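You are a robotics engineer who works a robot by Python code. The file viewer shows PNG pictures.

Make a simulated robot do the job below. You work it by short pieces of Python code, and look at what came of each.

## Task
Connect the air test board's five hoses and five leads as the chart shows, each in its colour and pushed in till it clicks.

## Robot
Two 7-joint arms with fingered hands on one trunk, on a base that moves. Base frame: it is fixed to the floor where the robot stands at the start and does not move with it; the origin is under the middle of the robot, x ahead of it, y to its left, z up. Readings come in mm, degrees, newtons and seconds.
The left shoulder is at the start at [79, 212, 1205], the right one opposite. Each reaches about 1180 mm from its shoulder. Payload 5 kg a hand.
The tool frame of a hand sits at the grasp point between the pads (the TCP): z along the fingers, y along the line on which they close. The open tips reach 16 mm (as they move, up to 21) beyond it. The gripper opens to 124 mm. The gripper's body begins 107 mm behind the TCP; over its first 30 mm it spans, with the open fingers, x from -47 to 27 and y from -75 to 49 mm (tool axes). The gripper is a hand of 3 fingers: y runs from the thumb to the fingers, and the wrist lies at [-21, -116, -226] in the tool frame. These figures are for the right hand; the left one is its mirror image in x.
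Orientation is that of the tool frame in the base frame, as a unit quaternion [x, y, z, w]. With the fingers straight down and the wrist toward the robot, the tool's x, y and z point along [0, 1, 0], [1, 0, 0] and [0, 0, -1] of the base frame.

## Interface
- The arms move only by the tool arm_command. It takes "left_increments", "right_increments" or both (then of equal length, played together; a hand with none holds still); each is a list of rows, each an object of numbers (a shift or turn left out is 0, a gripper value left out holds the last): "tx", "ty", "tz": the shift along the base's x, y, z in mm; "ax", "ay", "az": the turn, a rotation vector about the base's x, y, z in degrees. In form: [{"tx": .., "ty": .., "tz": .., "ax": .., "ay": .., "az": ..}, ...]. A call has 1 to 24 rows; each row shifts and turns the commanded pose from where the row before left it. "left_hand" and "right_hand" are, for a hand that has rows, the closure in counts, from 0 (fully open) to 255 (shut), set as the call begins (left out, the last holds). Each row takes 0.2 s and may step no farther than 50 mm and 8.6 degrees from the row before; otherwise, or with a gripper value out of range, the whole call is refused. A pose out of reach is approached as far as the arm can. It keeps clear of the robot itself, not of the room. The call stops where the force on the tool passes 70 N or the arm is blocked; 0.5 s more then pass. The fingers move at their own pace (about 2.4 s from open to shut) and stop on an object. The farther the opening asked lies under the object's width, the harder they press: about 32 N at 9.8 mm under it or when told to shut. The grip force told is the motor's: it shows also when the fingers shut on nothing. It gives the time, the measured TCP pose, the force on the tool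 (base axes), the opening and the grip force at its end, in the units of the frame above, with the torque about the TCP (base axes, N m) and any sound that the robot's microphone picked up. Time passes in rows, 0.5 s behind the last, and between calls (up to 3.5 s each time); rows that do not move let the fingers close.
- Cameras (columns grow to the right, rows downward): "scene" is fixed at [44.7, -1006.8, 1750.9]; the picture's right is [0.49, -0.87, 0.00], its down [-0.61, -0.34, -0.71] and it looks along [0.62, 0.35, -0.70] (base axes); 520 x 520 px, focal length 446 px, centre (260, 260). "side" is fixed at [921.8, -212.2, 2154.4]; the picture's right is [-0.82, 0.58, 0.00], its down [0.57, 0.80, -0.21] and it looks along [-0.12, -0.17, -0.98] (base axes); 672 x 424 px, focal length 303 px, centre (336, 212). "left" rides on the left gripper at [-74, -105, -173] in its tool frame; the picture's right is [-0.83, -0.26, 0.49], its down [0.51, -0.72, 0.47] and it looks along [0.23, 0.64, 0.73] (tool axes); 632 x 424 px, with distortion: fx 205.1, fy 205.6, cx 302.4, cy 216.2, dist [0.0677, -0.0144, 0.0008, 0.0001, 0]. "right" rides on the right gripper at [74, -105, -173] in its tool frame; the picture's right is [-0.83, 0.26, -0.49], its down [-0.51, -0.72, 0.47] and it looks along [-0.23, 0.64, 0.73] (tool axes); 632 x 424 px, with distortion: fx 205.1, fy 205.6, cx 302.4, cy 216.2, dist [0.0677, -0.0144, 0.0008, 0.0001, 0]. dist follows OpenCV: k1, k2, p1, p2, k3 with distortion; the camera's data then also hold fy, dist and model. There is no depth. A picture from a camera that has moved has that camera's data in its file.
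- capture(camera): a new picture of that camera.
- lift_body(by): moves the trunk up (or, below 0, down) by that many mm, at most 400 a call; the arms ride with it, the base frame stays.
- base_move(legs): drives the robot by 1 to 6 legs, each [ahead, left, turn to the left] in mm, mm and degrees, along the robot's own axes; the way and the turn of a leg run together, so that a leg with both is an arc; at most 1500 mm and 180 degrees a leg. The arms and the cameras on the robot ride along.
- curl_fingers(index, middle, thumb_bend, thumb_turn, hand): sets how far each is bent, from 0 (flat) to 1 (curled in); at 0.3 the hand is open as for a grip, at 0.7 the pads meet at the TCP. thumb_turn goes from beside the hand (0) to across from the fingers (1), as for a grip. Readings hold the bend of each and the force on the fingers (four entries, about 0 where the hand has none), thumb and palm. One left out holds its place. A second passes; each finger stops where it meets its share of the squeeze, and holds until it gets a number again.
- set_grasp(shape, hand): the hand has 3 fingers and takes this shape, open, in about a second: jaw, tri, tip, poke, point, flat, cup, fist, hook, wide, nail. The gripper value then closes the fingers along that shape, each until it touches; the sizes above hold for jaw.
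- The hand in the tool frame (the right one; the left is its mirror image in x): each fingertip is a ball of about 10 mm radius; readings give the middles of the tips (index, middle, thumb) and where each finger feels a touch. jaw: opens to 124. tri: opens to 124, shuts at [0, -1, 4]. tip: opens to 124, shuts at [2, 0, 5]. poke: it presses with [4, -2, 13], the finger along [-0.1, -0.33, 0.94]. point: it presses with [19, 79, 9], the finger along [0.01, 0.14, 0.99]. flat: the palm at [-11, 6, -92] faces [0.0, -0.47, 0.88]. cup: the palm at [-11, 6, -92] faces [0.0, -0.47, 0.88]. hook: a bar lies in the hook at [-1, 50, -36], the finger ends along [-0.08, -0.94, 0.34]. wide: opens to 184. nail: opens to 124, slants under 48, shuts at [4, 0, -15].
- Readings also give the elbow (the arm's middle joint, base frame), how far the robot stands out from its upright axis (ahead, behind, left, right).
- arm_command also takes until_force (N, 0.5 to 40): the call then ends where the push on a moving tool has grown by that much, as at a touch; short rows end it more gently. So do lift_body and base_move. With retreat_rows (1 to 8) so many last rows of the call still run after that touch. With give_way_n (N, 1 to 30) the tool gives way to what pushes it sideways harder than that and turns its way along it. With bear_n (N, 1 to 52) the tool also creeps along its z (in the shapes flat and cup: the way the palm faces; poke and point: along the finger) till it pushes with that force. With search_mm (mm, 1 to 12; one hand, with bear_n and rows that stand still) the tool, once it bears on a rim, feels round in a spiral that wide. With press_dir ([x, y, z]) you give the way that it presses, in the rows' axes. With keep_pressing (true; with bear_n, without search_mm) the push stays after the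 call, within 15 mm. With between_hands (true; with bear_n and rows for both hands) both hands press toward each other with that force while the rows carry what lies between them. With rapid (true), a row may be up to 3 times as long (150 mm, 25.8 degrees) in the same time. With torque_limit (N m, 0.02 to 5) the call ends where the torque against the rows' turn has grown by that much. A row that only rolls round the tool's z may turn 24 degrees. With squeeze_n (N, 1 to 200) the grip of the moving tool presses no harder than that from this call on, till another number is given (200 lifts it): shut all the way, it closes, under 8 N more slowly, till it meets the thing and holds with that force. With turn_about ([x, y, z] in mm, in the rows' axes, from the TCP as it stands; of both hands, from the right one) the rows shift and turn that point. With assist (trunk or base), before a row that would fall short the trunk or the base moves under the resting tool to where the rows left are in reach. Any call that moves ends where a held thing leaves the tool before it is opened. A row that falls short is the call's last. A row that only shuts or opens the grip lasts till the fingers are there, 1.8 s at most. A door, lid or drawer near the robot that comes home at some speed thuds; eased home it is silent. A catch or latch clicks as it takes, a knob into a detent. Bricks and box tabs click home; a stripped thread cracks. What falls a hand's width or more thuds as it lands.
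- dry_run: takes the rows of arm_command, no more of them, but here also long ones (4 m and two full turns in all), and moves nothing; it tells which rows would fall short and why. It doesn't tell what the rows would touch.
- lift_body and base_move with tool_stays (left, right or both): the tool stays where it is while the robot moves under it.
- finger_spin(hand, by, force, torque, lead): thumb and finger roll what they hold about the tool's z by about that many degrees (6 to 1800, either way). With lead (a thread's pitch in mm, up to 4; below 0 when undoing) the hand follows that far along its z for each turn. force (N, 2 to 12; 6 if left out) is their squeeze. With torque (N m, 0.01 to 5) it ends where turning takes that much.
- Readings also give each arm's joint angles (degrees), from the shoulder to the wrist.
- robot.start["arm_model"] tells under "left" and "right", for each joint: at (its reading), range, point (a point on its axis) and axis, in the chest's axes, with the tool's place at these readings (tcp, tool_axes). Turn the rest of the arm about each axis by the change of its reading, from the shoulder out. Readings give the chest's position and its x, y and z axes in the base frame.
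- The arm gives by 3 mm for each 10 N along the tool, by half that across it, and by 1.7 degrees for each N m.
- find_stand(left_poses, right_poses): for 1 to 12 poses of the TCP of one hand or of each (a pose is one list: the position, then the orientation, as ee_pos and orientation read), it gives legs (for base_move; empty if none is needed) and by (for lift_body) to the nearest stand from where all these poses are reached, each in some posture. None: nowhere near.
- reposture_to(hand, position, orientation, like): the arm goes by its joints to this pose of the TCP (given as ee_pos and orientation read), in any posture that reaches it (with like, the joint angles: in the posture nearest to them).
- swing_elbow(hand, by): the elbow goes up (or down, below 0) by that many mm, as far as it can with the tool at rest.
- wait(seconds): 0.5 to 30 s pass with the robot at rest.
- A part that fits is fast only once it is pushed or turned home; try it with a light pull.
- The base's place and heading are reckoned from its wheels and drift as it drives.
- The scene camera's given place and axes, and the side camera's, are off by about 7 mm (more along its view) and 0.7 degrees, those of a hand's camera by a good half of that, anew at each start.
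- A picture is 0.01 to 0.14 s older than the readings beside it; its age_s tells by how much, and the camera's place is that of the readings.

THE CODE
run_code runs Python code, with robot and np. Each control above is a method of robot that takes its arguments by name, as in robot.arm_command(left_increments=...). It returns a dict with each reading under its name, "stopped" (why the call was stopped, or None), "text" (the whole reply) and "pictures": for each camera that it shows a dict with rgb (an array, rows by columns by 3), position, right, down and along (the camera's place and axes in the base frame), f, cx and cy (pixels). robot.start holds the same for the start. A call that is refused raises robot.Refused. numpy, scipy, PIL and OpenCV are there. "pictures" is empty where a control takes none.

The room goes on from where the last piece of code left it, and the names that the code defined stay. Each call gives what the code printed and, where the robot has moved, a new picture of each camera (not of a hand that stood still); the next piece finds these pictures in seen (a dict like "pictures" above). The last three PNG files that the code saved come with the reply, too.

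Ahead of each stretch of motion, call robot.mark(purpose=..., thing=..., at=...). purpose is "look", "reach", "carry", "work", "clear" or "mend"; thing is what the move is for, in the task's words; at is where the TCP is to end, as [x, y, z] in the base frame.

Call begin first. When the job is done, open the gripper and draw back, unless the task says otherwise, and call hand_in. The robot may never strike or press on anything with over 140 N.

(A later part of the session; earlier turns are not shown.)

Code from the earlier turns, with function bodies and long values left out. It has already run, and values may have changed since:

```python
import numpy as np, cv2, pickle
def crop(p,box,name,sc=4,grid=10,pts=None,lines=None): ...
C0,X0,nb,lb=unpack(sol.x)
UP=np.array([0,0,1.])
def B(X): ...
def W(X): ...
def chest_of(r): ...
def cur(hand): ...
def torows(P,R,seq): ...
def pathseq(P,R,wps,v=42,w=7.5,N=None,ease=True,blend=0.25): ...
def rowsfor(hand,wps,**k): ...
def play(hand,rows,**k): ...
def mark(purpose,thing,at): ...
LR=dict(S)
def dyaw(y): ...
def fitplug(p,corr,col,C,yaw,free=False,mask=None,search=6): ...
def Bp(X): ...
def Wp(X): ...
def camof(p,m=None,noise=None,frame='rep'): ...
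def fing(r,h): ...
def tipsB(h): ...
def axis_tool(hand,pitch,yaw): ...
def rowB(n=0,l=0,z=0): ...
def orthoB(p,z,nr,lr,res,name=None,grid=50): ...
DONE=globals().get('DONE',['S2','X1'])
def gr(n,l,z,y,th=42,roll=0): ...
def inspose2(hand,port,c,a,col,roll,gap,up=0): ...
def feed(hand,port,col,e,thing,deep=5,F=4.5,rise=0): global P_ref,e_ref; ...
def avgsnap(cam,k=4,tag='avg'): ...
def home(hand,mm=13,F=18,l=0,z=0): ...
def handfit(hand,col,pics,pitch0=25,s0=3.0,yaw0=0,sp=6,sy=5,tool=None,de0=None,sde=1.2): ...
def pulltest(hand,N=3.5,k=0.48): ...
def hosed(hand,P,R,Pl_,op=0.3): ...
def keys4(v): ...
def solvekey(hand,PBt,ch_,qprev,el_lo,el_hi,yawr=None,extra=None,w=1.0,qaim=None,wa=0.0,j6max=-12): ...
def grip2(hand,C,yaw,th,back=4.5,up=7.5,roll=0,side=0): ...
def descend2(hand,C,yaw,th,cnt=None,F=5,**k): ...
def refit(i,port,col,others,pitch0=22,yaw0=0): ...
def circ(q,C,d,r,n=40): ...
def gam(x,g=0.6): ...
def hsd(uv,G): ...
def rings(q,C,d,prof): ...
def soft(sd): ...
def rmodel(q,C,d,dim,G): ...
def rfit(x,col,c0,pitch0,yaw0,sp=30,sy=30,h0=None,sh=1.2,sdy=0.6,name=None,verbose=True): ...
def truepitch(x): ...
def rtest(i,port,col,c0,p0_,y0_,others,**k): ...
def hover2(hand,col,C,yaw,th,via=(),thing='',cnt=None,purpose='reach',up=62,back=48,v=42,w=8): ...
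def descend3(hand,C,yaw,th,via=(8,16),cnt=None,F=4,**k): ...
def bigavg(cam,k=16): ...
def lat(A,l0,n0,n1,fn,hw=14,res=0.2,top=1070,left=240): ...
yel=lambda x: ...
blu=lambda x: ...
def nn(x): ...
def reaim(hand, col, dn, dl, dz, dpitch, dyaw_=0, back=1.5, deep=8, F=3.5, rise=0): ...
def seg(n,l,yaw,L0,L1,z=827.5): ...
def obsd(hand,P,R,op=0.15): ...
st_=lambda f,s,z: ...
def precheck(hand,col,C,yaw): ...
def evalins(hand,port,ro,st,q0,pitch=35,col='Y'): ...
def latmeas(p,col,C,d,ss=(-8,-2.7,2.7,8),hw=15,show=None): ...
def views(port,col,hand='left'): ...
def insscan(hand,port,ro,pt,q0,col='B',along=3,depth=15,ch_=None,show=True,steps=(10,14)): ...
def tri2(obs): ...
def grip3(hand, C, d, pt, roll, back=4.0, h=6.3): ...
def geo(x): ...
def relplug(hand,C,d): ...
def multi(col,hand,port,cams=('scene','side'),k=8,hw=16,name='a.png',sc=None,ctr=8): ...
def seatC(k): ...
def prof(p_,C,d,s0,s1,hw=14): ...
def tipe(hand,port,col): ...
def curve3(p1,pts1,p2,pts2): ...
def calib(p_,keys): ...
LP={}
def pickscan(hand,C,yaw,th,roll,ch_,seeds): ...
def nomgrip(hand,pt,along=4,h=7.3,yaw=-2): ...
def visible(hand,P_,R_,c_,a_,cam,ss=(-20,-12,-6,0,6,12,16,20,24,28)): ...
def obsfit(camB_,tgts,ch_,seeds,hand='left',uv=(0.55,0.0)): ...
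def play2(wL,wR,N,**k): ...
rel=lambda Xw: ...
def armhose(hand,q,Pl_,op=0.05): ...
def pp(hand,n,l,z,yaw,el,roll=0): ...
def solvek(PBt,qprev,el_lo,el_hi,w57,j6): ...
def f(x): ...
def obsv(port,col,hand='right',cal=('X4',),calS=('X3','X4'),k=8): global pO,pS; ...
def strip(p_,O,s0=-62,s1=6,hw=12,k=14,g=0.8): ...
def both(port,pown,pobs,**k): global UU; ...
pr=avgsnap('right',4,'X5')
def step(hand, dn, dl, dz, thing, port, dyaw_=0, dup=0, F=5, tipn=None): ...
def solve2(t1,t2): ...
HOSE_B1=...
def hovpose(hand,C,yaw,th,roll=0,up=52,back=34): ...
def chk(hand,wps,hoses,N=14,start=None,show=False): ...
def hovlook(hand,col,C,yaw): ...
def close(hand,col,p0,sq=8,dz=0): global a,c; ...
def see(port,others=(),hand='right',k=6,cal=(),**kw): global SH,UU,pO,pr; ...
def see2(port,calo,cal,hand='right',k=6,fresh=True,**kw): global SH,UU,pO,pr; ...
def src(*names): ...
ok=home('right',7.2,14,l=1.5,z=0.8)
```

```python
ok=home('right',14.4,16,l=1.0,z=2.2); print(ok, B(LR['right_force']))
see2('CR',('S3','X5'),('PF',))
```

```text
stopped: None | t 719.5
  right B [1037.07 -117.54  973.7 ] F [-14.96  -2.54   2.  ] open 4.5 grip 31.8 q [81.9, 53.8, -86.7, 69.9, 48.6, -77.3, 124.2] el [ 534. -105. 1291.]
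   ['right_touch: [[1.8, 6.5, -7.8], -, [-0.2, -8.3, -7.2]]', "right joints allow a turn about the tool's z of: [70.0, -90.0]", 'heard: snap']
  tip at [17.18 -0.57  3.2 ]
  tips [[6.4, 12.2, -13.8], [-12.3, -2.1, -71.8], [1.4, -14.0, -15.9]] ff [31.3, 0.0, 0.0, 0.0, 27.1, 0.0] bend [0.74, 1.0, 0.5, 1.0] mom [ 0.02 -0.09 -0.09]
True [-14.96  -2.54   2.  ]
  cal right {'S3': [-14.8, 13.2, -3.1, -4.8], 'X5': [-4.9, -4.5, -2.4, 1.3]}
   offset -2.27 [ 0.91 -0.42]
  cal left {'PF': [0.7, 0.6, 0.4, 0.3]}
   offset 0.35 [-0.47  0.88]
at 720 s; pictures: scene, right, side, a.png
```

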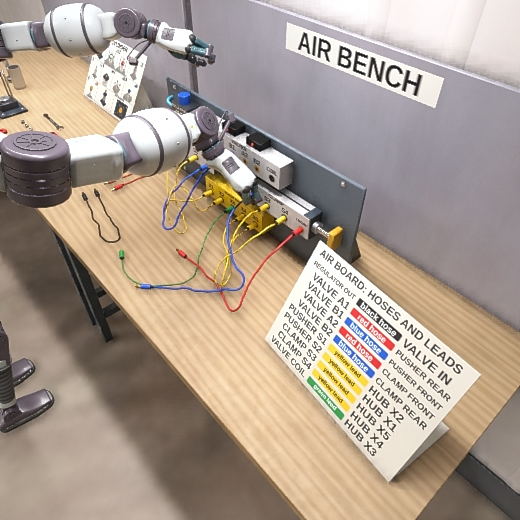

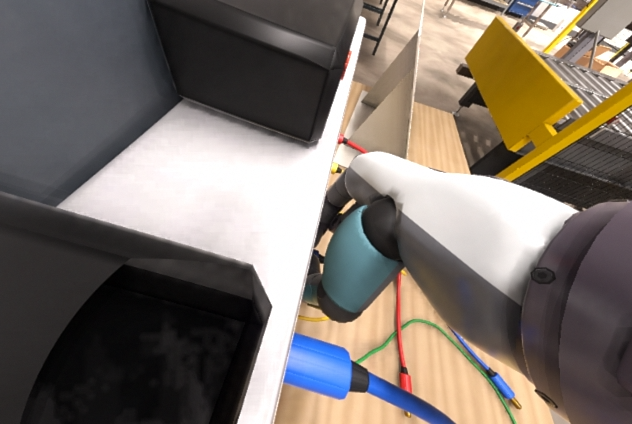

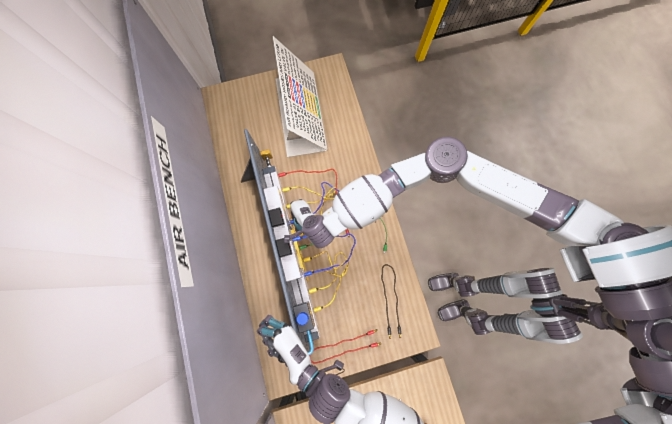

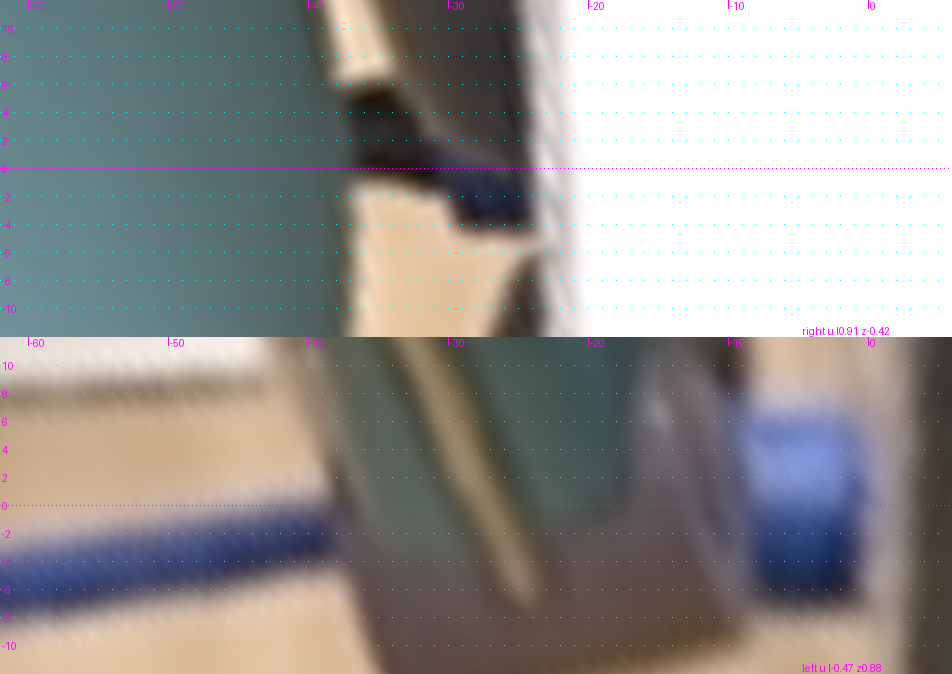

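```python
ok=pulltest('right',k=0.5)
if ok: DONE.append('CR')
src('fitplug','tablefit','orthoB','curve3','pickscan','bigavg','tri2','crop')
```

```text
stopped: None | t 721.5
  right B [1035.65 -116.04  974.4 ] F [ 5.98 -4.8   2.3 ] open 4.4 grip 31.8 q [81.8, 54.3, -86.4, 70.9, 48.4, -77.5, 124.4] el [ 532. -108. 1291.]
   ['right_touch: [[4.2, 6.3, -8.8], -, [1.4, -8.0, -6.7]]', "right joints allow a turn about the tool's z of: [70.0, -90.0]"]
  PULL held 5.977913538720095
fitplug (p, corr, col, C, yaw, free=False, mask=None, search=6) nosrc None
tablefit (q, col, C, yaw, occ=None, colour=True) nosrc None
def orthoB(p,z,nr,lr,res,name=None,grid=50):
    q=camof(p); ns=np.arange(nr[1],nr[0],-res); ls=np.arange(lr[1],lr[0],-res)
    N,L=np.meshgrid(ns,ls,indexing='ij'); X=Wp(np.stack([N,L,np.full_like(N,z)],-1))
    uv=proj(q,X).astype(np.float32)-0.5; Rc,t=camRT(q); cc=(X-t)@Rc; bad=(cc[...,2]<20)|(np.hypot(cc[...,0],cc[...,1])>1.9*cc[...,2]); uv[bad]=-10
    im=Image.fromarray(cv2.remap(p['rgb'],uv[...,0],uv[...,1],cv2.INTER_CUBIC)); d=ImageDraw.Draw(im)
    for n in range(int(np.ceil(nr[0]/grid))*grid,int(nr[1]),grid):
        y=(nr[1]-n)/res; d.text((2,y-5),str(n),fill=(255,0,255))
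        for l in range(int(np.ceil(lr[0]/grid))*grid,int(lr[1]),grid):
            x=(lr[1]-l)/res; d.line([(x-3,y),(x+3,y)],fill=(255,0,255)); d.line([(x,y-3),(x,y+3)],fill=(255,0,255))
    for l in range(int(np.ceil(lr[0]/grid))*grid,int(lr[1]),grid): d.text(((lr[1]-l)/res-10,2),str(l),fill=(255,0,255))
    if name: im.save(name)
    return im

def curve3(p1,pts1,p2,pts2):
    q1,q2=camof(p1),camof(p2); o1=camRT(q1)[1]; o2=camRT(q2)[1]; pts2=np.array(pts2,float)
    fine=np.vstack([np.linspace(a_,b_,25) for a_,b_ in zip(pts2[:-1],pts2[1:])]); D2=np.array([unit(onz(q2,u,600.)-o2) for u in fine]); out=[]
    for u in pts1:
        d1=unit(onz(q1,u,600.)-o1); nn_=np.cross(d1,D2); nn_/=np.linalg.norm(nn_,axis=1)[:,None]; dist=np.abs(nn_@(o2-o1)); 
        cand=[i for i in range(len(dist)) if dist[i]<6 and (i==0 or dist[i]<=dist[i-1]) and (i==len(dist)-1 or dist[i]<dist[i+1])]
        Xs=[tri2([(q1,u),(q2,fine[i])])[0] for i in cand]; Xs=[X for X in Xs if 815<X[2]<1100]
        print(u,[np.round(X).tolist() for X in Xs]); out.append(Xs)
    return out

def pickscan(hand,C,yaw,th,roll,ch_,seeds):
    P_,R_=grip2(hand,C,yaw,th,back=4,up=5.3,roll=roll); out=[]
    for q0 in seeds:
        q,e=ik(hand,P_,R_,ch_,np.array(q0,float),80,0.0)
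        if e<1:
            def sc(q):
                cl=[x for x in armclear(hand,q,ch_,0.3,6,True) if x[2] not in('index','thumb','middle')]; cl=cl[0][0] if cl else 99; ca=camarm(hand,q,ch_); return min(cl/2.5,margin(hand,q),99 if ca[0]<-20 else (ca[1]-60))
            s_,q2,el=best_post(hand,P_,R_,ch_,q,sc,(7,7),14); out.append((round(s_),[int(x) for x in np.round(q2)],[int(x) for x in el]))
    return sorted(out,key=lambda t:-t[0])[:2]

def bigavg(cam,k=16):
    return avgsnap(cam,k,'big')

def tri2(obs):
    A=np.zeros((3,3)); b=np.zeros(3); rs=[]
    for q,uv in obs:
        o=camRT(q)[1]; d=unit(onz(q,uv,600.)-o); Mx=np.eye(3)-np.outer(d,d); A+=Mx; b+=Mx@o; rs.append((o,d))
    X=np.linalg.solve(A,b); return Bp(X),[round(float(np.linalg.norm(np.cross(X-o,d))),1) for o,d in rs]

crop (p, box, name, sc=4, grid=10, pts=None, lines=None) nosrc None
at 722 s; pictures: scene, left, side
```

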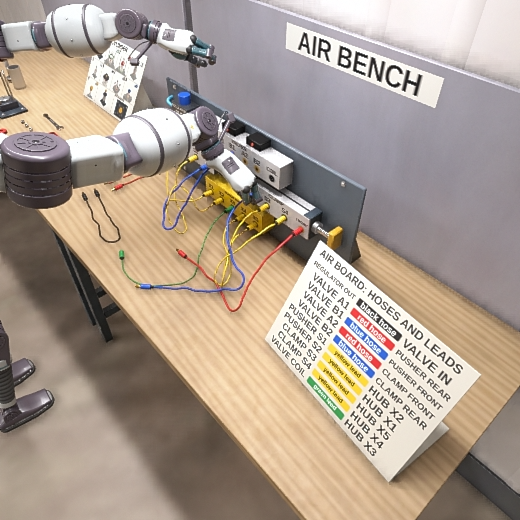

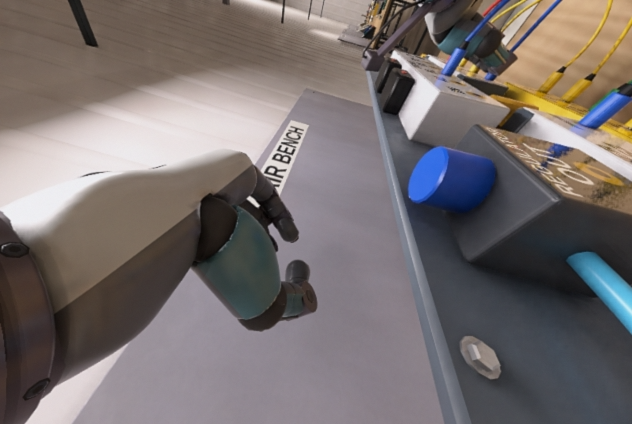

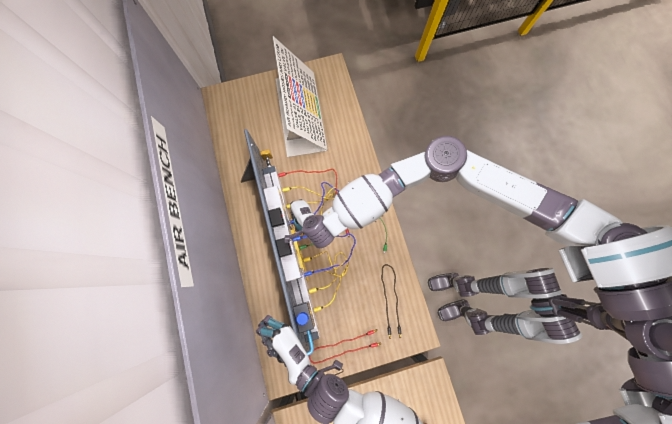

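```python
ps=avgsnap('scene',6,'s'); prr=avgsnap('right',3,'r')
orthoB(ps,827,(600,1060),(-450,150),0.7,'a.png')
orthoB(prr,827,(640,1000),(-300,50),0.5,'b.png')
crop(ps,(100,130,330,330),'c.png',4)
```

```text
at 722 s; pictures: a.png, b.png, c.png
```

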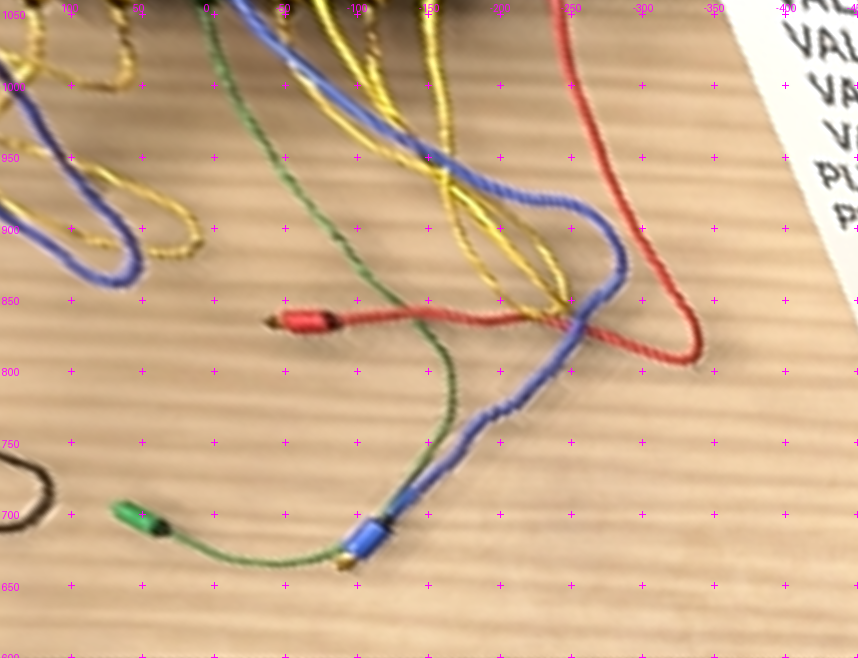

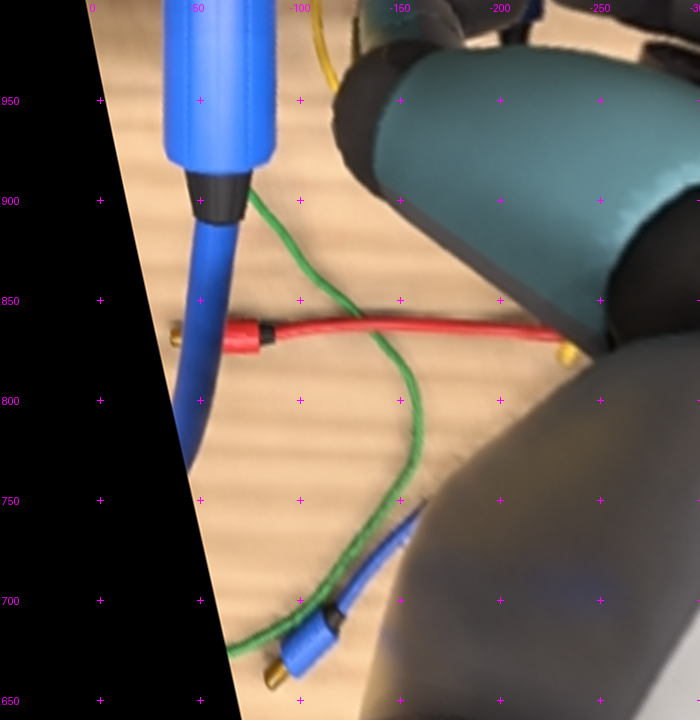

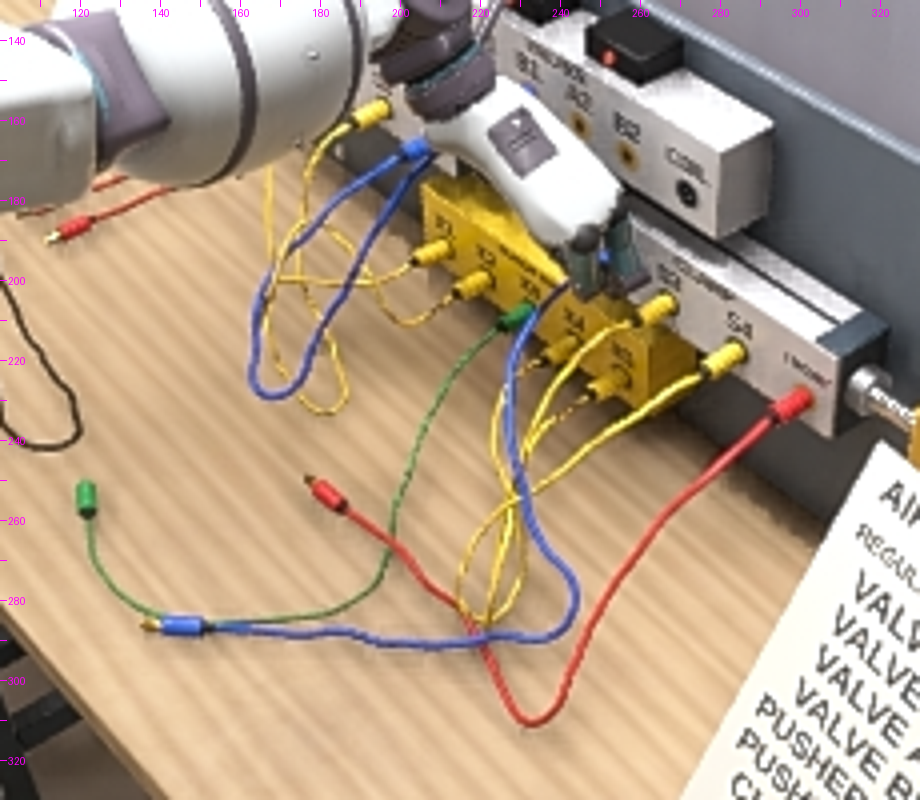

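```python
C0=Wp([832,-66,827.5]); 
q_=camof(ps); C_,y_,s=fitplug(q_,None,'R',C0,92,search=8); print(Bp(C_),y_,s)
LP['R2']=(Wp([832,-66,827.5]),92); LP['B2b']=(Wp([679,-105,827.5]),138)
ch=chest_of(LR)
for th in (12,16,20,24):
    for ro in (-8,0,8):
        Pg,Rg=grip2('right',C0,92,th,back=5,up=5.5,roll=ro); print(th,ro,hosed('right',Pg,Rg,HOSE_B1,0.7),hosed('right',Pg+UP*30,Rg,HOSE_B1,0.7))
qn=LR['right_joint angles']
for pt in (10,15,20):
    for ro in (12,20,28):
        print('pitch',pt); b=insscan('right','A2',ro,pt,qn,col='R',along=6)
```

```text
[834.64 -67.51 827.5 ] 91.78085527705908 0.8866184595220663
12 -8 (23, 'palm') (24, 'index')
12 0 (25, 'palm') (24, 'palm')
12 8 (27, 'palm') (25, 'palm')
16 -8 (29, 'palm') (29, 'index')
16 0 (31, 'palm') (30, 'palm')
16 8 (33, 'palm') (31, 'palm')
20 -8 (35, 'palm') (34, 'index')
20 0 (37, 'palm') (36, 'palm')
20 8 (40, 'palm') (37, 'palm')
24 -8 (41, 'palm') (39, 'index')
24 0 (43, 'palm') (41, 'palm')
24 8 (46, 'palm') (43, 'palm')
pitch 10
A2 roll 12 [(6.3, 'valves', 'thumb'), (11.6, 'B1', 'thumb'), (17.9, 'sol', 'thumb')]
     [(1127, 17), (1110, 10), (1118, 7), (1148, 7), (1194, 11), (1248, 16), (1303, 22), (1358, 29), (1412, 32), (1468, 11), (1518, -8), (1555, -25)]
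     best [ 102.   53. -105.   69.   70.  -82.  118.] [ 548. -123. 1385.]
pitch 10
A2 roll 20 [(6.3, 'valves', 'thumb'), (17.0, 'sol', 'thumb'), (17.6, 'B1', 'thumb')]
     [(1143, 13), (1125, 8), (1130, 6), (1155, 7), (1198, 11), (1249, 17), (1303, 24), (1355, 31), (1407, 34), (1460, 13), (1509, -6), (1545, -23)]
     best [ 101.   54. -102.   66.   77.  -80.  114.] [ 541. -129. 1382.]
pitch 10
A2 roll 28 [(6.3, 'valves', 'thumb'), (16.3, 'sol', 'thumb'), (23.6, 'B1', 'thumb')]
     [(1160, 10), (1140, 6), (1141, 5), (1163, 7), (1201, 12), (1250, 18), (1301, 26), (1351, 33), (1400, 36), (1450, 16), (1496, -4), (1532, -21)]
     best [ 100.   54. -100.   63.   84.  -79.  109.] [ 537. -132. 1376.]
pitch 15
A2 roll 12 [(7.3, 'valves', 'thumb'), (11.2, 'B1', 'thumb'), (20.2, 'sol', 'thumb')]
     [(1111, 19), (1094, 13), (1103, 10), (1136, 10), (1185, 13), (1242, 19), (1299, 25), (1354, 32), (1410, 32), (1467, 12), (1521, -8), (1562, -24)]
     best [ 101.   55. -104.   73.   67.  -80.  123.] [ 534. -135. 1382.]
pitch 15
A2 roll 20 [(7.3, 'valves', 'thumb'), (17.3, 'B1', 'thumb'), (18.7, 'sol', 'thumb')]
     [(1126, 15), (1107, 10), (1113, 8), (1142, 10), (1188, 14), (1243, 21), (1299, 27), (1352, 34), (1405, 35), (1460, 14), (1512, -6), (1552, -22)]
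     best [ 100.   56. -102.   71.   74.  -77.  119.] [ 527. -141. 1379.]
pitch 15
A2 roll 28 [(7.3, 'valves', 'thumb'), (17.7, 'sol', 'thumb'), (23.2, 'B1', 'thumb')]
     [(1142, 12), (1121, 8), (1124, 7), (1148, 10), (1191, 15), (1244, 22), (1297, 29), (1348, 36), (1399, 37), (1450, 16), (1500, -3), (1539, -20)]
     best [ 99.  57. -99.  67.  81. -75. 114.] [ 522. -145. 1374.]
pitch 20
A2 roll 12 [(8.2, 'valves', 'thumb'), (10.8, 'B1', 'thumb'), (21.8, 'sol', 'thumb')]
     [(1095, 21), (1078, 15), (1089, 12), (1124, 13), (1178, 17), (1237, 22), (1296, 28), (1351, 35), (1407, 33), (1465, 12), (1523, -8), (1567, -24)]
     best [ 101.   57. -104.   77.   63.  -77.  128.] [ 521. -145. 1379.]
pitch 20
A2 roll 20 [(8.2, 'valves', 'thumb'), (16.8, 'B1', 'thumb'), (20.3, 'sol', 'thumb')]
     [(1110, 17), (1090, 12), (1098, 11), (1130, 13), (1180, 17), (1238, 24), (1295, 31), (1349, 37), (1402, 35), (1458, 14), (1513, -5), (1557, -22)]
     best [ 100.   58. -101.   75.   70.  -74.  124.] [ 513. -151. 1376.]
pitch 20
A2 roll 28 [(8.2, 'valves', 'thumb'), (18.7, 'sol', 'thumb'), (22.8, 'B1', 'thumb')]
     [(1125, 14), (1103, 10), (1107, 9), (1135, 12), (1183, 18), (1238, 25), (1293, 33), (1345, 40), (1396, 37), (1449, 16), (1501, -3), (1544, -20)]
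     best [ 98.  59. -99.  72.  78. -72. 120.] [ 507. -156. 1371.]
at 722 s; pictures: none, as the robot has not moved
```

```python
P,R=cur('right')
P1=P-R[:,2]*20-nb*12; P2=P1-R[:,2]*10-nb*55
out_=[(P1,R),(P2,R)]
Hv,Gp=hovpose('right',*LP['R2'],22,roll=0,up=52,back=30)
via=[gr(890,-165,1000,30,20,4),gr(842,-150,950,72,22,0)]
HOSE_CR=np.array([[1050,-140,981],[1000,-142,978],[950,-165,945],[900,-225,870],[880,-285,826],[830,-255,830],[770,-195,824],[695,-120,826]],float)
o=chk('right',out_+via+[Hv,Gp],[HOSE_B1,HOSE_CR],N=20,show=True)
```

```text
worst ((37, 'clamp', 'thumb'), array([1003., -140.,  992.]), array([ 82.,  58., -86.,  78.,  49., -80., 126.]), np.float64(0.0), array([ 502., -153., 1300.]))
  end ((60, 'table', 'palm'), array([834., -68., 817.]), array([ 64.,  74., -92.,  84., 124., -17., -18.]), np.float64(0.0), array([ 366., -214., 1279.])) max err 0.0
  hoses [(10, 'thumb'), (10, 'index')] margin 34 camarm (-19, 106) every row is in reach
    (37, 'clamp', 'thumb') [1003. -140.  992.] [ 82.  58. -86.  78.  49. -80. 126.] [ 502. -153. 1300.] [(10, 'thumb'), (10, 'index')]
    (67, 'sol', 'cam') [ 971. -141. 1000.] [ 82.  62. -86.  84.  48. -81. 128.] [ 474. -172. 1307.] [(24, 'thumb'), (31, 'index')]
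    (93, 'clamp', 'index') [ 944. -145. 1002.] [ 82.  67. -87.  90.  48. -78. 125.] [ 441. -191. 1314.] [(37, 'thumb'), (48, 'index')]
    (101, 'clamp', 'index') [ 933. -149. 1002.] [ 81.  70. -87.  92.  47. -74. 121.] [ 419. -201. 1319.] [(53, 'thumb'), (54, 'index')]
    (109, 'clamp', 'index') [ 921. -153. 1001.] [ 81.  73. -87.  94.  47. -69. 117.] [ 398. -211. 1323.] [(63, 'thumb'), (65, 'index')]
    (117, 'clamp', 'index') [ 910. -158. 1001.] [ 80.  76. -88.  96.  47. -64. 112.] [ 377. -218. 1328.] [(74, 'thumb'), (65, 'index')]
    (123, 'clamp', 'index') [ 899. -162. 1000.] [ 80.  78. -88.  97.  47. -59. 107.] [ 357. -225. 1333.] [(80, 'thumb'), (72, 'index')]
    (128, 'clamp', 'index') [ 889. -164.  997.] [ 79.  80. -88.  98.  48. -53. 102.] [ 341. -229. 1337.] [(83, 'thumb'), (73, 'index')]
    (130, 'clamp', 'index') [ 882. -162.  991.] [ 78.  82. -89.  98.  49. -48.  96.] [ 329. -232. 1339.] [(98, 'thumb'), (74, 'index')]
    (132, 'clamp', 'index') [ 875. -160.  984.] [ 78.  83. -90.  98.  51. -43.  90.] [ 320. -234. 1341.] [(99, 'thumb'), (70, 'index')]
    (135, 'clamp', 'index') [ 868. -158.  977.] [ 77.  84. -90.  98.  54. -37.  83.] [ 313. -236. 1342.] [(97, 'thumb'), (67, 'index')]
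    (138, 'clamp', 'index') [ 862. -156.  970.] [ 77.  84. -91.  97.  59. -32.  74.] [ 307. -237. 1343.] [(92, 'thumb'), (61, 'index')]
    (141, 'clamp', 'index') [ 855. -154.  963.] [ 77.  85. -92.  96.  66. -28.  63.] [ 303. -237. 1344.] [(102, 'thumb'), (65, 'index')]
    (145, 'clamp', 'index') [ 848. -152.  956.] [ 76.  85. -93.  94.  75. -25.  49.] [ 301. -237. 1344.] [(106, 'thumb'), (64, 'index')]
    (148, 'clamp', 'index') [ 843. -146.  944.] [ 76.  84. -94.  93.  87. -22.  34.] [ 305. -237. 1341.] [(87, 'thumb'), (57, 'index')]
    (149, 'clamp', 'index') [ 840. -133.  924.] [ 74.  83. -94.  90.  99. -21.  18.] [ 315. -234. 1334.] [(89, 'thumb'), (50, 'index')]
    (143, 'table', 'palm') [ 838. -118.  900.] [ 72.  81. -94.  88. 111. -20.   2.] [ 329. -231. 1323.] [(74, 'thumb'), (50, 'index')]
    (117, 'table', 'palm') [ 836. -102.  874.] [ 68.  78. -92.  86. 120. -21. -12.] [ 343. -225. 1308.] [(56, 'index'), (60, 'palm')]
    (89, 'table', 'palm') [835. -85. 846.] [ 65.  76. -91.  84. 124. -20. -17.] [ 355. -220. 1293.] [(55, 'palm'), (58, 'palm')]
    (60, 'table', 'palm') [834. -68. 817.] [ 64.  74. -92.  84. 124. -17. -18.] [ 366. -214. 1279.] [(35, 'palm'), (70, 'palm')]
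at 722 s; pictures: scene, side
```

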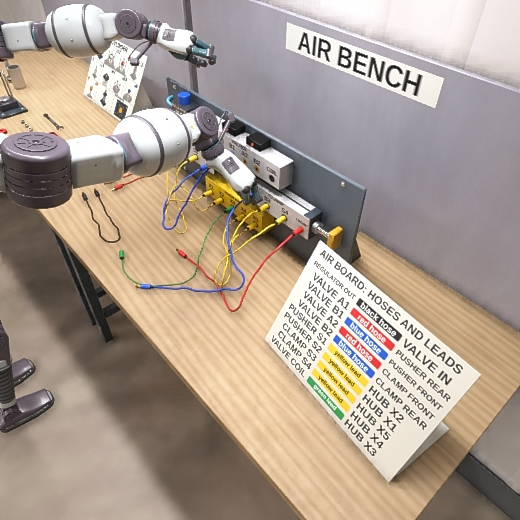

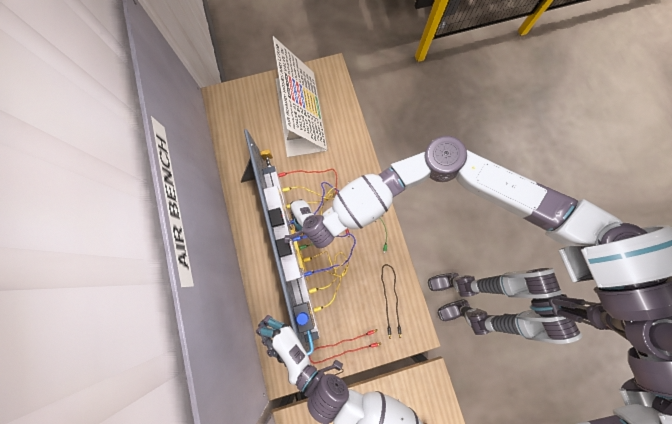

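```python
P1=P-R[:,2]*18-nb*12-lb*2; P2=P1-R[:,2]*10-nb*55-lb*12
out_=[(P1,R),(P2,R)]
mark('clear','blue hose in CLAMP REAR',P2)
r=play('right',[rowB(2,-1),rowB(0)]+torows(P,R,pathseq(P,R,out_,v=16)),right_hand=218,until_force=12)
if not r['stopped']:
    mark('reach','red hose plug (for VALVE A2)',Gp[0])
    r=play('right',rowsfor('right',via+[Hv],v=38,w=7),right_hand=206)
    C_,y_=hovlook('right','R',*LP['R2'])
```

```text
stopped: None | t 725.7
  right B [ 959.98 -130.47  999.1 ] F [-0.32  0.84  0.7 ] open 18.5 grip 0.1 q [81.5, 64.4, -86.3, 85.4, 48.4, -80.6, 127.5] el [ 464. -159. 1313.]
   ["right joints allow a turn about the tool's z of: [80.0, -90.0]"]
stopped: None | t 729.3
  right B [843.05 -76.03 870.5 ] F [-0.21  1.42 -0.1 ] open 22.1 grip 0.1 q [66.7, 77.6, -90.3, 84.5, 122.9, -22.6, -16.6] el [ 354. -198. 1304.]
   ["right joints allow a turn about the tool's z of: [0.0, -150.0]"]
plug [833.69 -65.09 827.5 ] 92.4 388
at 729 s; pictures: scene, right, side, a.png
```

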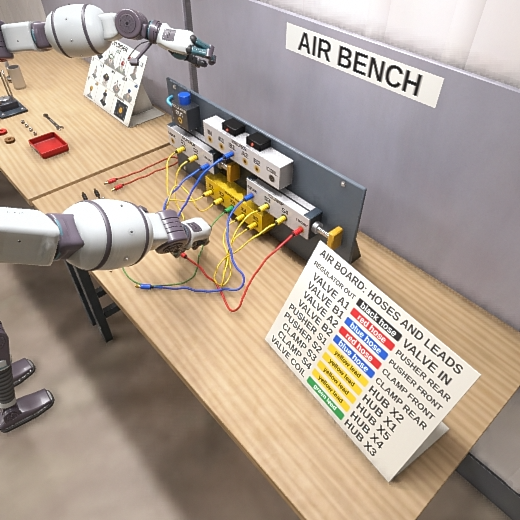

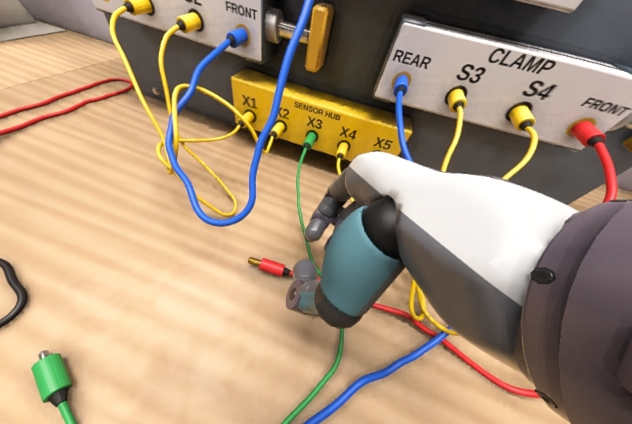

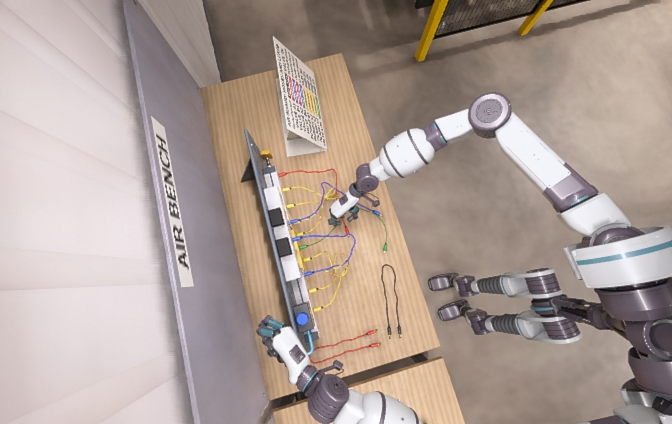

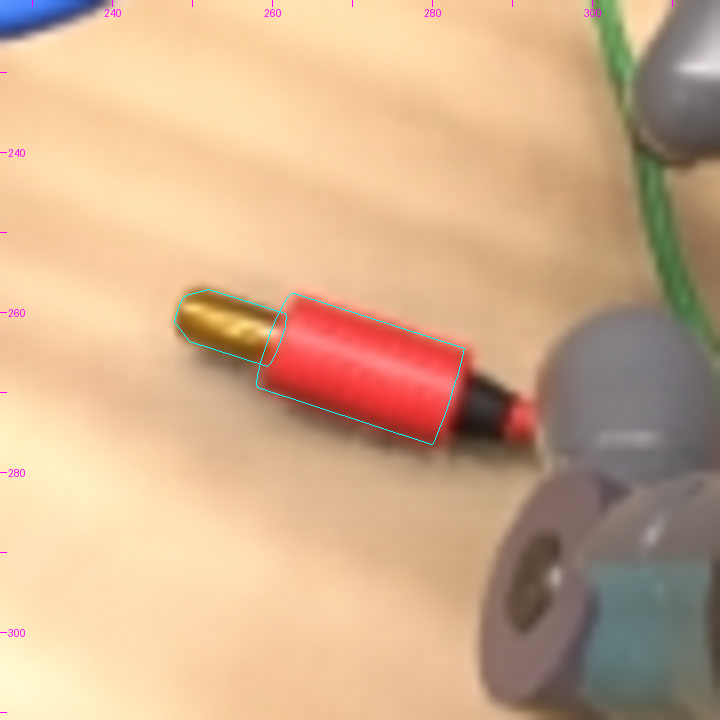

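```python
COL='R'
C,y_=descend3('right',C_,y_,22,via=(6,16),back=5,up=5.5,roll=0)
t=np.array(tipsB('right')); m=(t[0]+t[2])/2-Bp(C); dB=B(dyaw(y_)); okp=2.5<-m@dB<8 and abs(m@np.cross([0,0,1.],dB))<3 and m[2]<7.8
print(okp)
if okp: close('right','R',22)
```

```text
stopped: None | t 732.1
  right B [840.61 -47.45 816.1 ] F [ 0.2  -0.25  0.  ] open 22.1 grip 0.1 q [61.9, 73.8, -89.6, 83.1, 123.4, -18.1, -18.1] el [ 372. -194. 1277.]
   ["right joints allow a turn about the tool's z of: [0.0, -140.0]"]
  off [-0.89 -1.91 -1.57] tips [[856.7, -70.7, 831.3], [832.1, -102.4, 864.6], [811.5, -74.7, 832.2]] ff [0.0, 0.0, 0.0, 0.0, 0.0, 0.1]
  plug [832.7 -65.9 827.5] 92.7 balls: behind 6.8 left -1.1 up 4.2
True
stopped: None | t 733.8
  right B [840.67 -47.32 815.6 ] F [ 0.33 -0.3   0.4 ] open 8.3 grip 7.6 q [61.8, 73.7, -89.6, 83.0, 123.4, -18.0, -18.2] el [ 371. -192. 1275.]
   ['left_mean force: [-0.1, -0.13, -0.13]', 'right_mean force: [0.26, -0.01, 0.2]', 'right_touch: [[4.5, 5.2, -13.1], -, [2.2, -8.3, -13.5]]', "right joints allow a turn about the tool's z of: [0.0, -140.0]"]
  tips [[5.4, 11.7, -14.2], [-12.1, -4.8, -66.2], [3.2, -15.8, -16.4]] ff [6.3, 0.0, 0.0, 0.1, 5.8, 0.0] bend [0.74, 0.98, 0.5, 1.0] mom [-0.02 -0.01  0.01]
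  tips [[846.9, -70.0, 830.8], [831.9, -106.2, 872.6], [819.6, -74.0, 832.0]]
in hand: centre [ 6.35 -2.76 -6.18] pitch 19.2 yaw -3.0 along 4.9 dy -0.45 h 7.9 (prior 7.3) score 276
at 734 s; pictures: scene, right, side, a.png, fit.png
```

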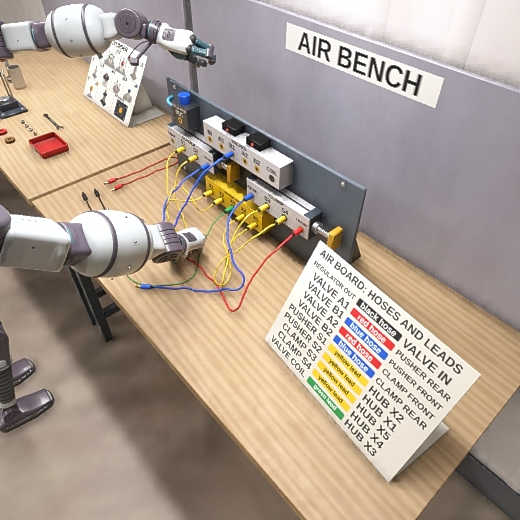

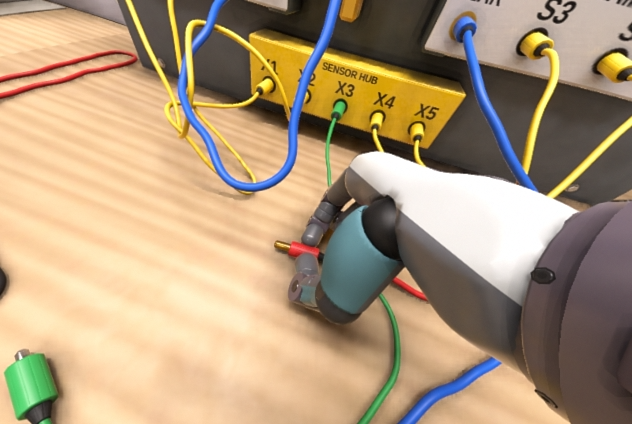

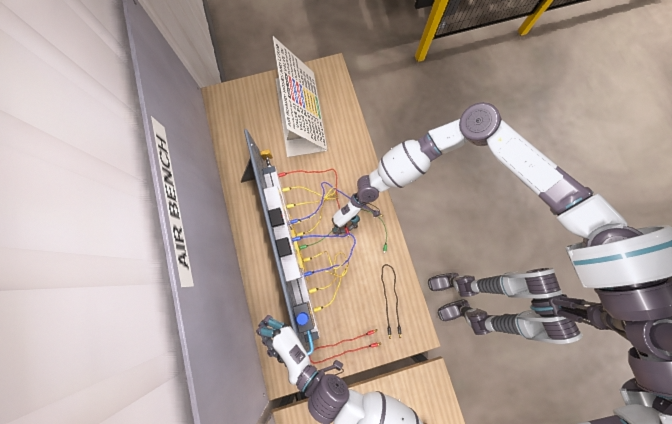

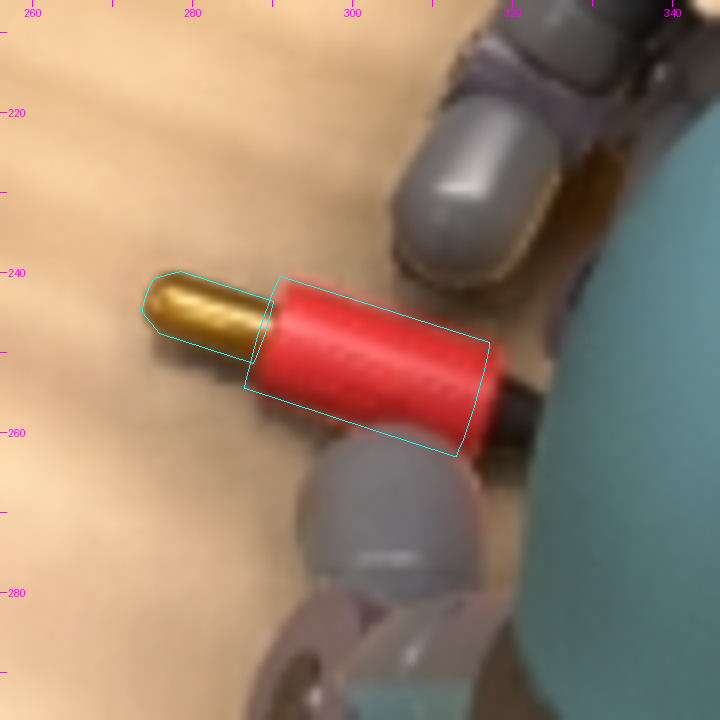

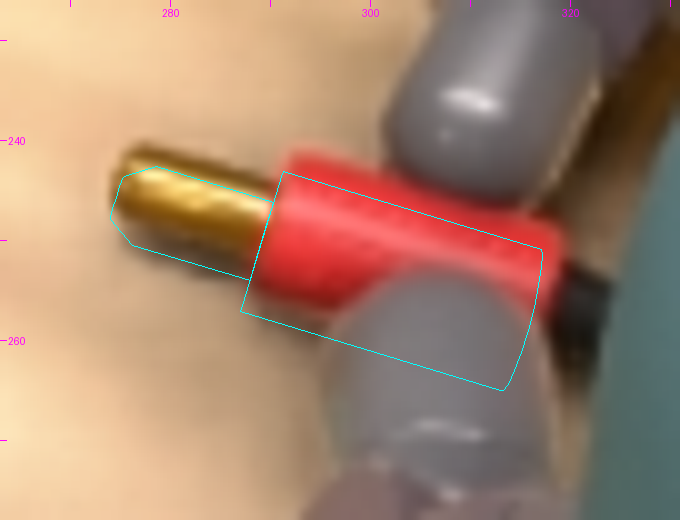

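```python
p=avgsnap('right',2,'shut'); c,a=handfit('right','R',[p],pitch0=21,s0=3.8,yaw0=-3,sp=1.5,de0=4.5,sde=0.6)
Pi,Ri=inspose2('right','A2',c,a,'R',20,22,up=-3); print(Bp(Pi))
P,R=cur('right')
wps=[(P+UP*25+W([-2,-4,0]),R),pp('right',822,-110,925,72,16,4),pp('right',868,-130,1025,36,16,12),pp('right',945,-120,1070,8,6,18),(Pi,Ri)]
o=chk('right',wps,[HOSE_B1,HOSE_CR],N=18,show=True)
```

```text
in hand: centre [ 7.26 -2.83 -9.39] pitch 21.3 yaw -6.4 along 4.9 dy -0.23 h 4.4 (prior 4.5) score 329
[ 995.3  -108.38 1071.66]
  worst ((40, 'valves', 'thumb'), array([ 995., -108., 1072.]), array([ 92.,  61., -89.,  80.,  66., -82., 127.]), np.float64(0.0), array([ 491., -165., 1348.]))
  end ((40, 'valves', 'thumb'), array([ 995., -108., 1072.]), array([ 92.,  61., -89.,  80.,  66., -82., 127.]), np.float64(0.0), array([ 491., -165., 1348.])) max err 0.0
  hoses [(21, 'thumb'), (64, 'index')] margin 33 camarm (-97, 46) every row is in reach
    (89, 'table', 'palm') [832. -78. 847.] [ 65.  76. -91.  86. 122. -19. -12.] [ 351. -221. 1294.] [(39, 'palm'), (67, 'palm')]
    (105, 'table', 'palm') [830. -85. 866.] [ 66.  79. -92.  87. 121. -18.  -6.] [ 339. -226. 1305.] [(63, 'index'), (64, 'palm')]
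    (119, 'table', 'palm') [828. -92. 883.] [ 68.  80. -93.  89. 121. -16.   1.] [ 327. -230. 1315.] [(45, 'thumb'), (67, 'palm')]
    (132, 'table', 'palm') [825. -99. 899.] [ 69.  82. -94.  91. 119. -15.   8.] [ 315. -233. 1324.] [(48, 'index'), (69, 'index')]
    (145, 'table', 'palm') [ 824. -106.  916.] [ 71.  84. -96.  92. 115. -15.  18.] [ 303. -236. 1333.] [(66, 'index'), (67, 'index')]
    (160, 'table', 'palm') [ 827. -112.  934.] [ 75.  85. -98.  94. 102. -14.  36.] [ 294. -238. 1341.] [(66, 'thumb'), (64, 'index')]
    (166, 'clamp', 'index') [ 834. -115.  951.] [ 78.  86. -99.  97.  84. -17.  59.] [ 289. -239. 1347.] [(67, 'thumb'), (71, 'index')]
    (163, 'clamp', 'index') [ 842. -119.  969.] [ 79.  87. -98.  99.  72. -21.  77.] [ 286. -240. 1350.] [(78, 'thumb'), (78, 'index')]
    (160, 'clamp', 'index') [ 850. -122.  986.] [ 80.  87. -97. 100.  64. -26.  89.] [ 285. -240. 1352.] [(84, 'thumb'), (80, 'index')]
    (157, 'clamp', 'index') [ 858. -126. 1004.] [ 81.  87. -95. 102.  60. -31.  98.] [ 286. -240. 1354.] [(81, 'thumb'), (88, 'index')]
    (154, 'valves', 'index') [ 867. -128. 1020.] [ 83.  86. -94. 103.  57. -37. 106.] [ 291. -239. 1355.] [(78, 'thumb'), (96, 'index')]
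    (145, 'valves', 'index') [ 881. -128. 1032.] [ 84.  85. -93. 102.  56. -44. 112.] [ 306. -237. 1354.] [(88, 'thumb'), (99, 'index')]
    (133, 'valves', 'index') [ 897. -126. 1042.] [ 85.  82. -92. 101.  56. -51. 116.] [ 328. -233. 1351.] [(73, 'thumb'), (95, 'index')]
    (120, 'valves', 'index') [ 913. -124. 1051.] [ 87.  79. -91. 100.  57. -58. 120.] [ 353. -227. 1350.] [(61, 'thumb'), (100, 'index')]
    (107, 'valves', 'index') [ 929. -122. 1060.] [ 88.  76. -90.  97.  58. -65. 124.] [ 379. -219. 1349.] [(58, 'thumb'), (101, 'index')]
    (92, 'valves', 'index') [ 947. -119. 1068.] [ 89.  72. -89.  93.  60. -71. 127.] [ 410. -208. 1348.] [(49, 'thumb'), (97, 'index')]
    (71, 'valves', 'index') [ 970. -114. 1071.] [ 91.  67. -89.  87.  63. -77. 127.] [ 449. -189. 1348.] [(38, 'thumb'), (96, 'index')]
    (40, 'valves', 'thumb') [ 995. -108. 1072.] [ 92.  61. -89.  80.  66. -82. 127.] [ 491. -165. 1348.] [(21, 'thumb'), (89, 'index')]
at 734 s; pictures: scene, side, fit.png
```

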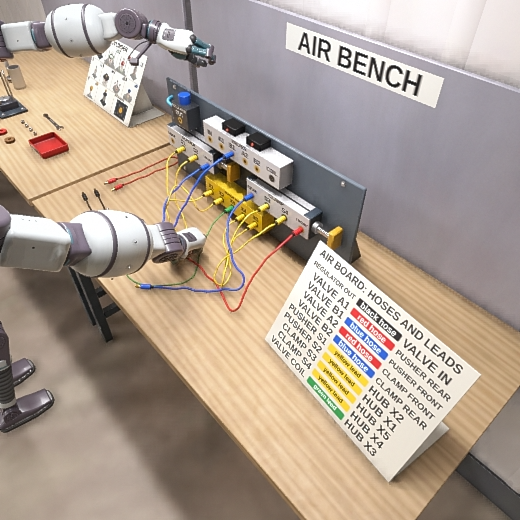

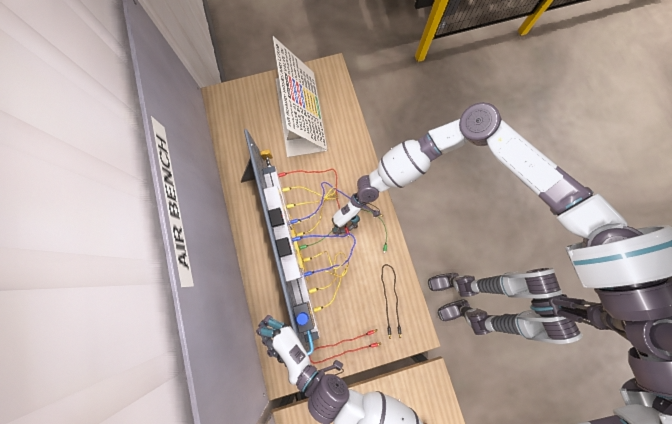

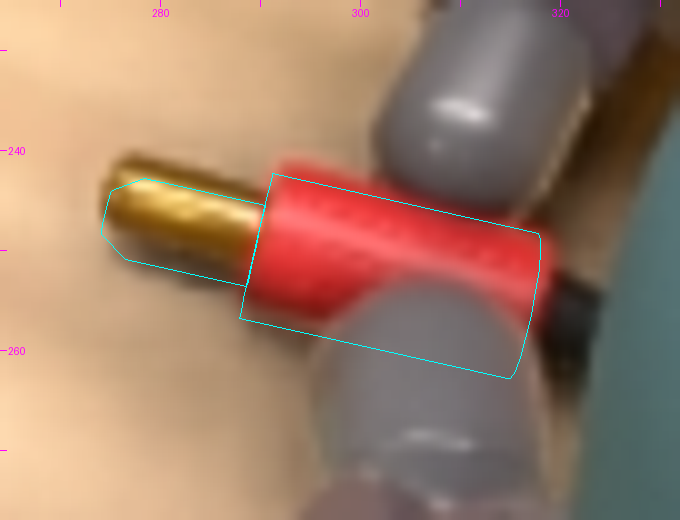

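```python
a=axis_tool('right',21,-2.5); c=np.array([7.3,-2.2,-9.4])
Pi,Ri=inspose2('right','A2',c,a,'R',20,22,up=-3)
wps=[(P+UP*25+W([-2,-4,0]),R),pp('right',820,-110,925,72,16,4),pp('right',866,-130,1025,36,16,12)]
mark('carry','red hose plug to VALVE A2',Pi)
rows=rowsfor('right',wps,v=24,w=6); print(len(rows))
r=play('right',rows,squeeze_n=200,right_hand=255); fing(r,'right')
p=avgsnap('right',3,'mid'); c,a=handfit('right','R',[p],pitch0=19,s0=3.0,yaw0=-2,sp=5,de0=5.0)
```

```text
13
stopped: None | t 737.0
  right B [ 870.63 -106.67 1025.8 ] F [-0.4   0.49 -1.2 ] open 5.4 grip 32.0 q [75.1, 87.3, -86.1, 102.6, 58.7, -35.3, 101.9] el [ 288. -217. 1356.]
   ['right_touch: [[4.5, 5.6, -10.7], -, [3.6, -7.2, -10.4]]', "right joints allow a turn about the tool's z of: [130.0, -30.0]"]
  tips [[6.0, 11.9, -13.6], [-11.7, -2.9, -70.8], [1.9, -15.0, -17.8]] ff [29.0, 0.0, 0.0, 0.0, 27.0, 0.1] bend [0.74, 1.0, 0.5, 1.0] mom [ 0.03 -0.02  0.02]
in hand: centre [ 7.66 -2.15 -9.29] pitch 18.7 yaw -2.2 along 5.6 dy -0.38 h 4.9 (prior 5.0) score 464
at 737 s; pictures: scene, right, side, fit.png
```

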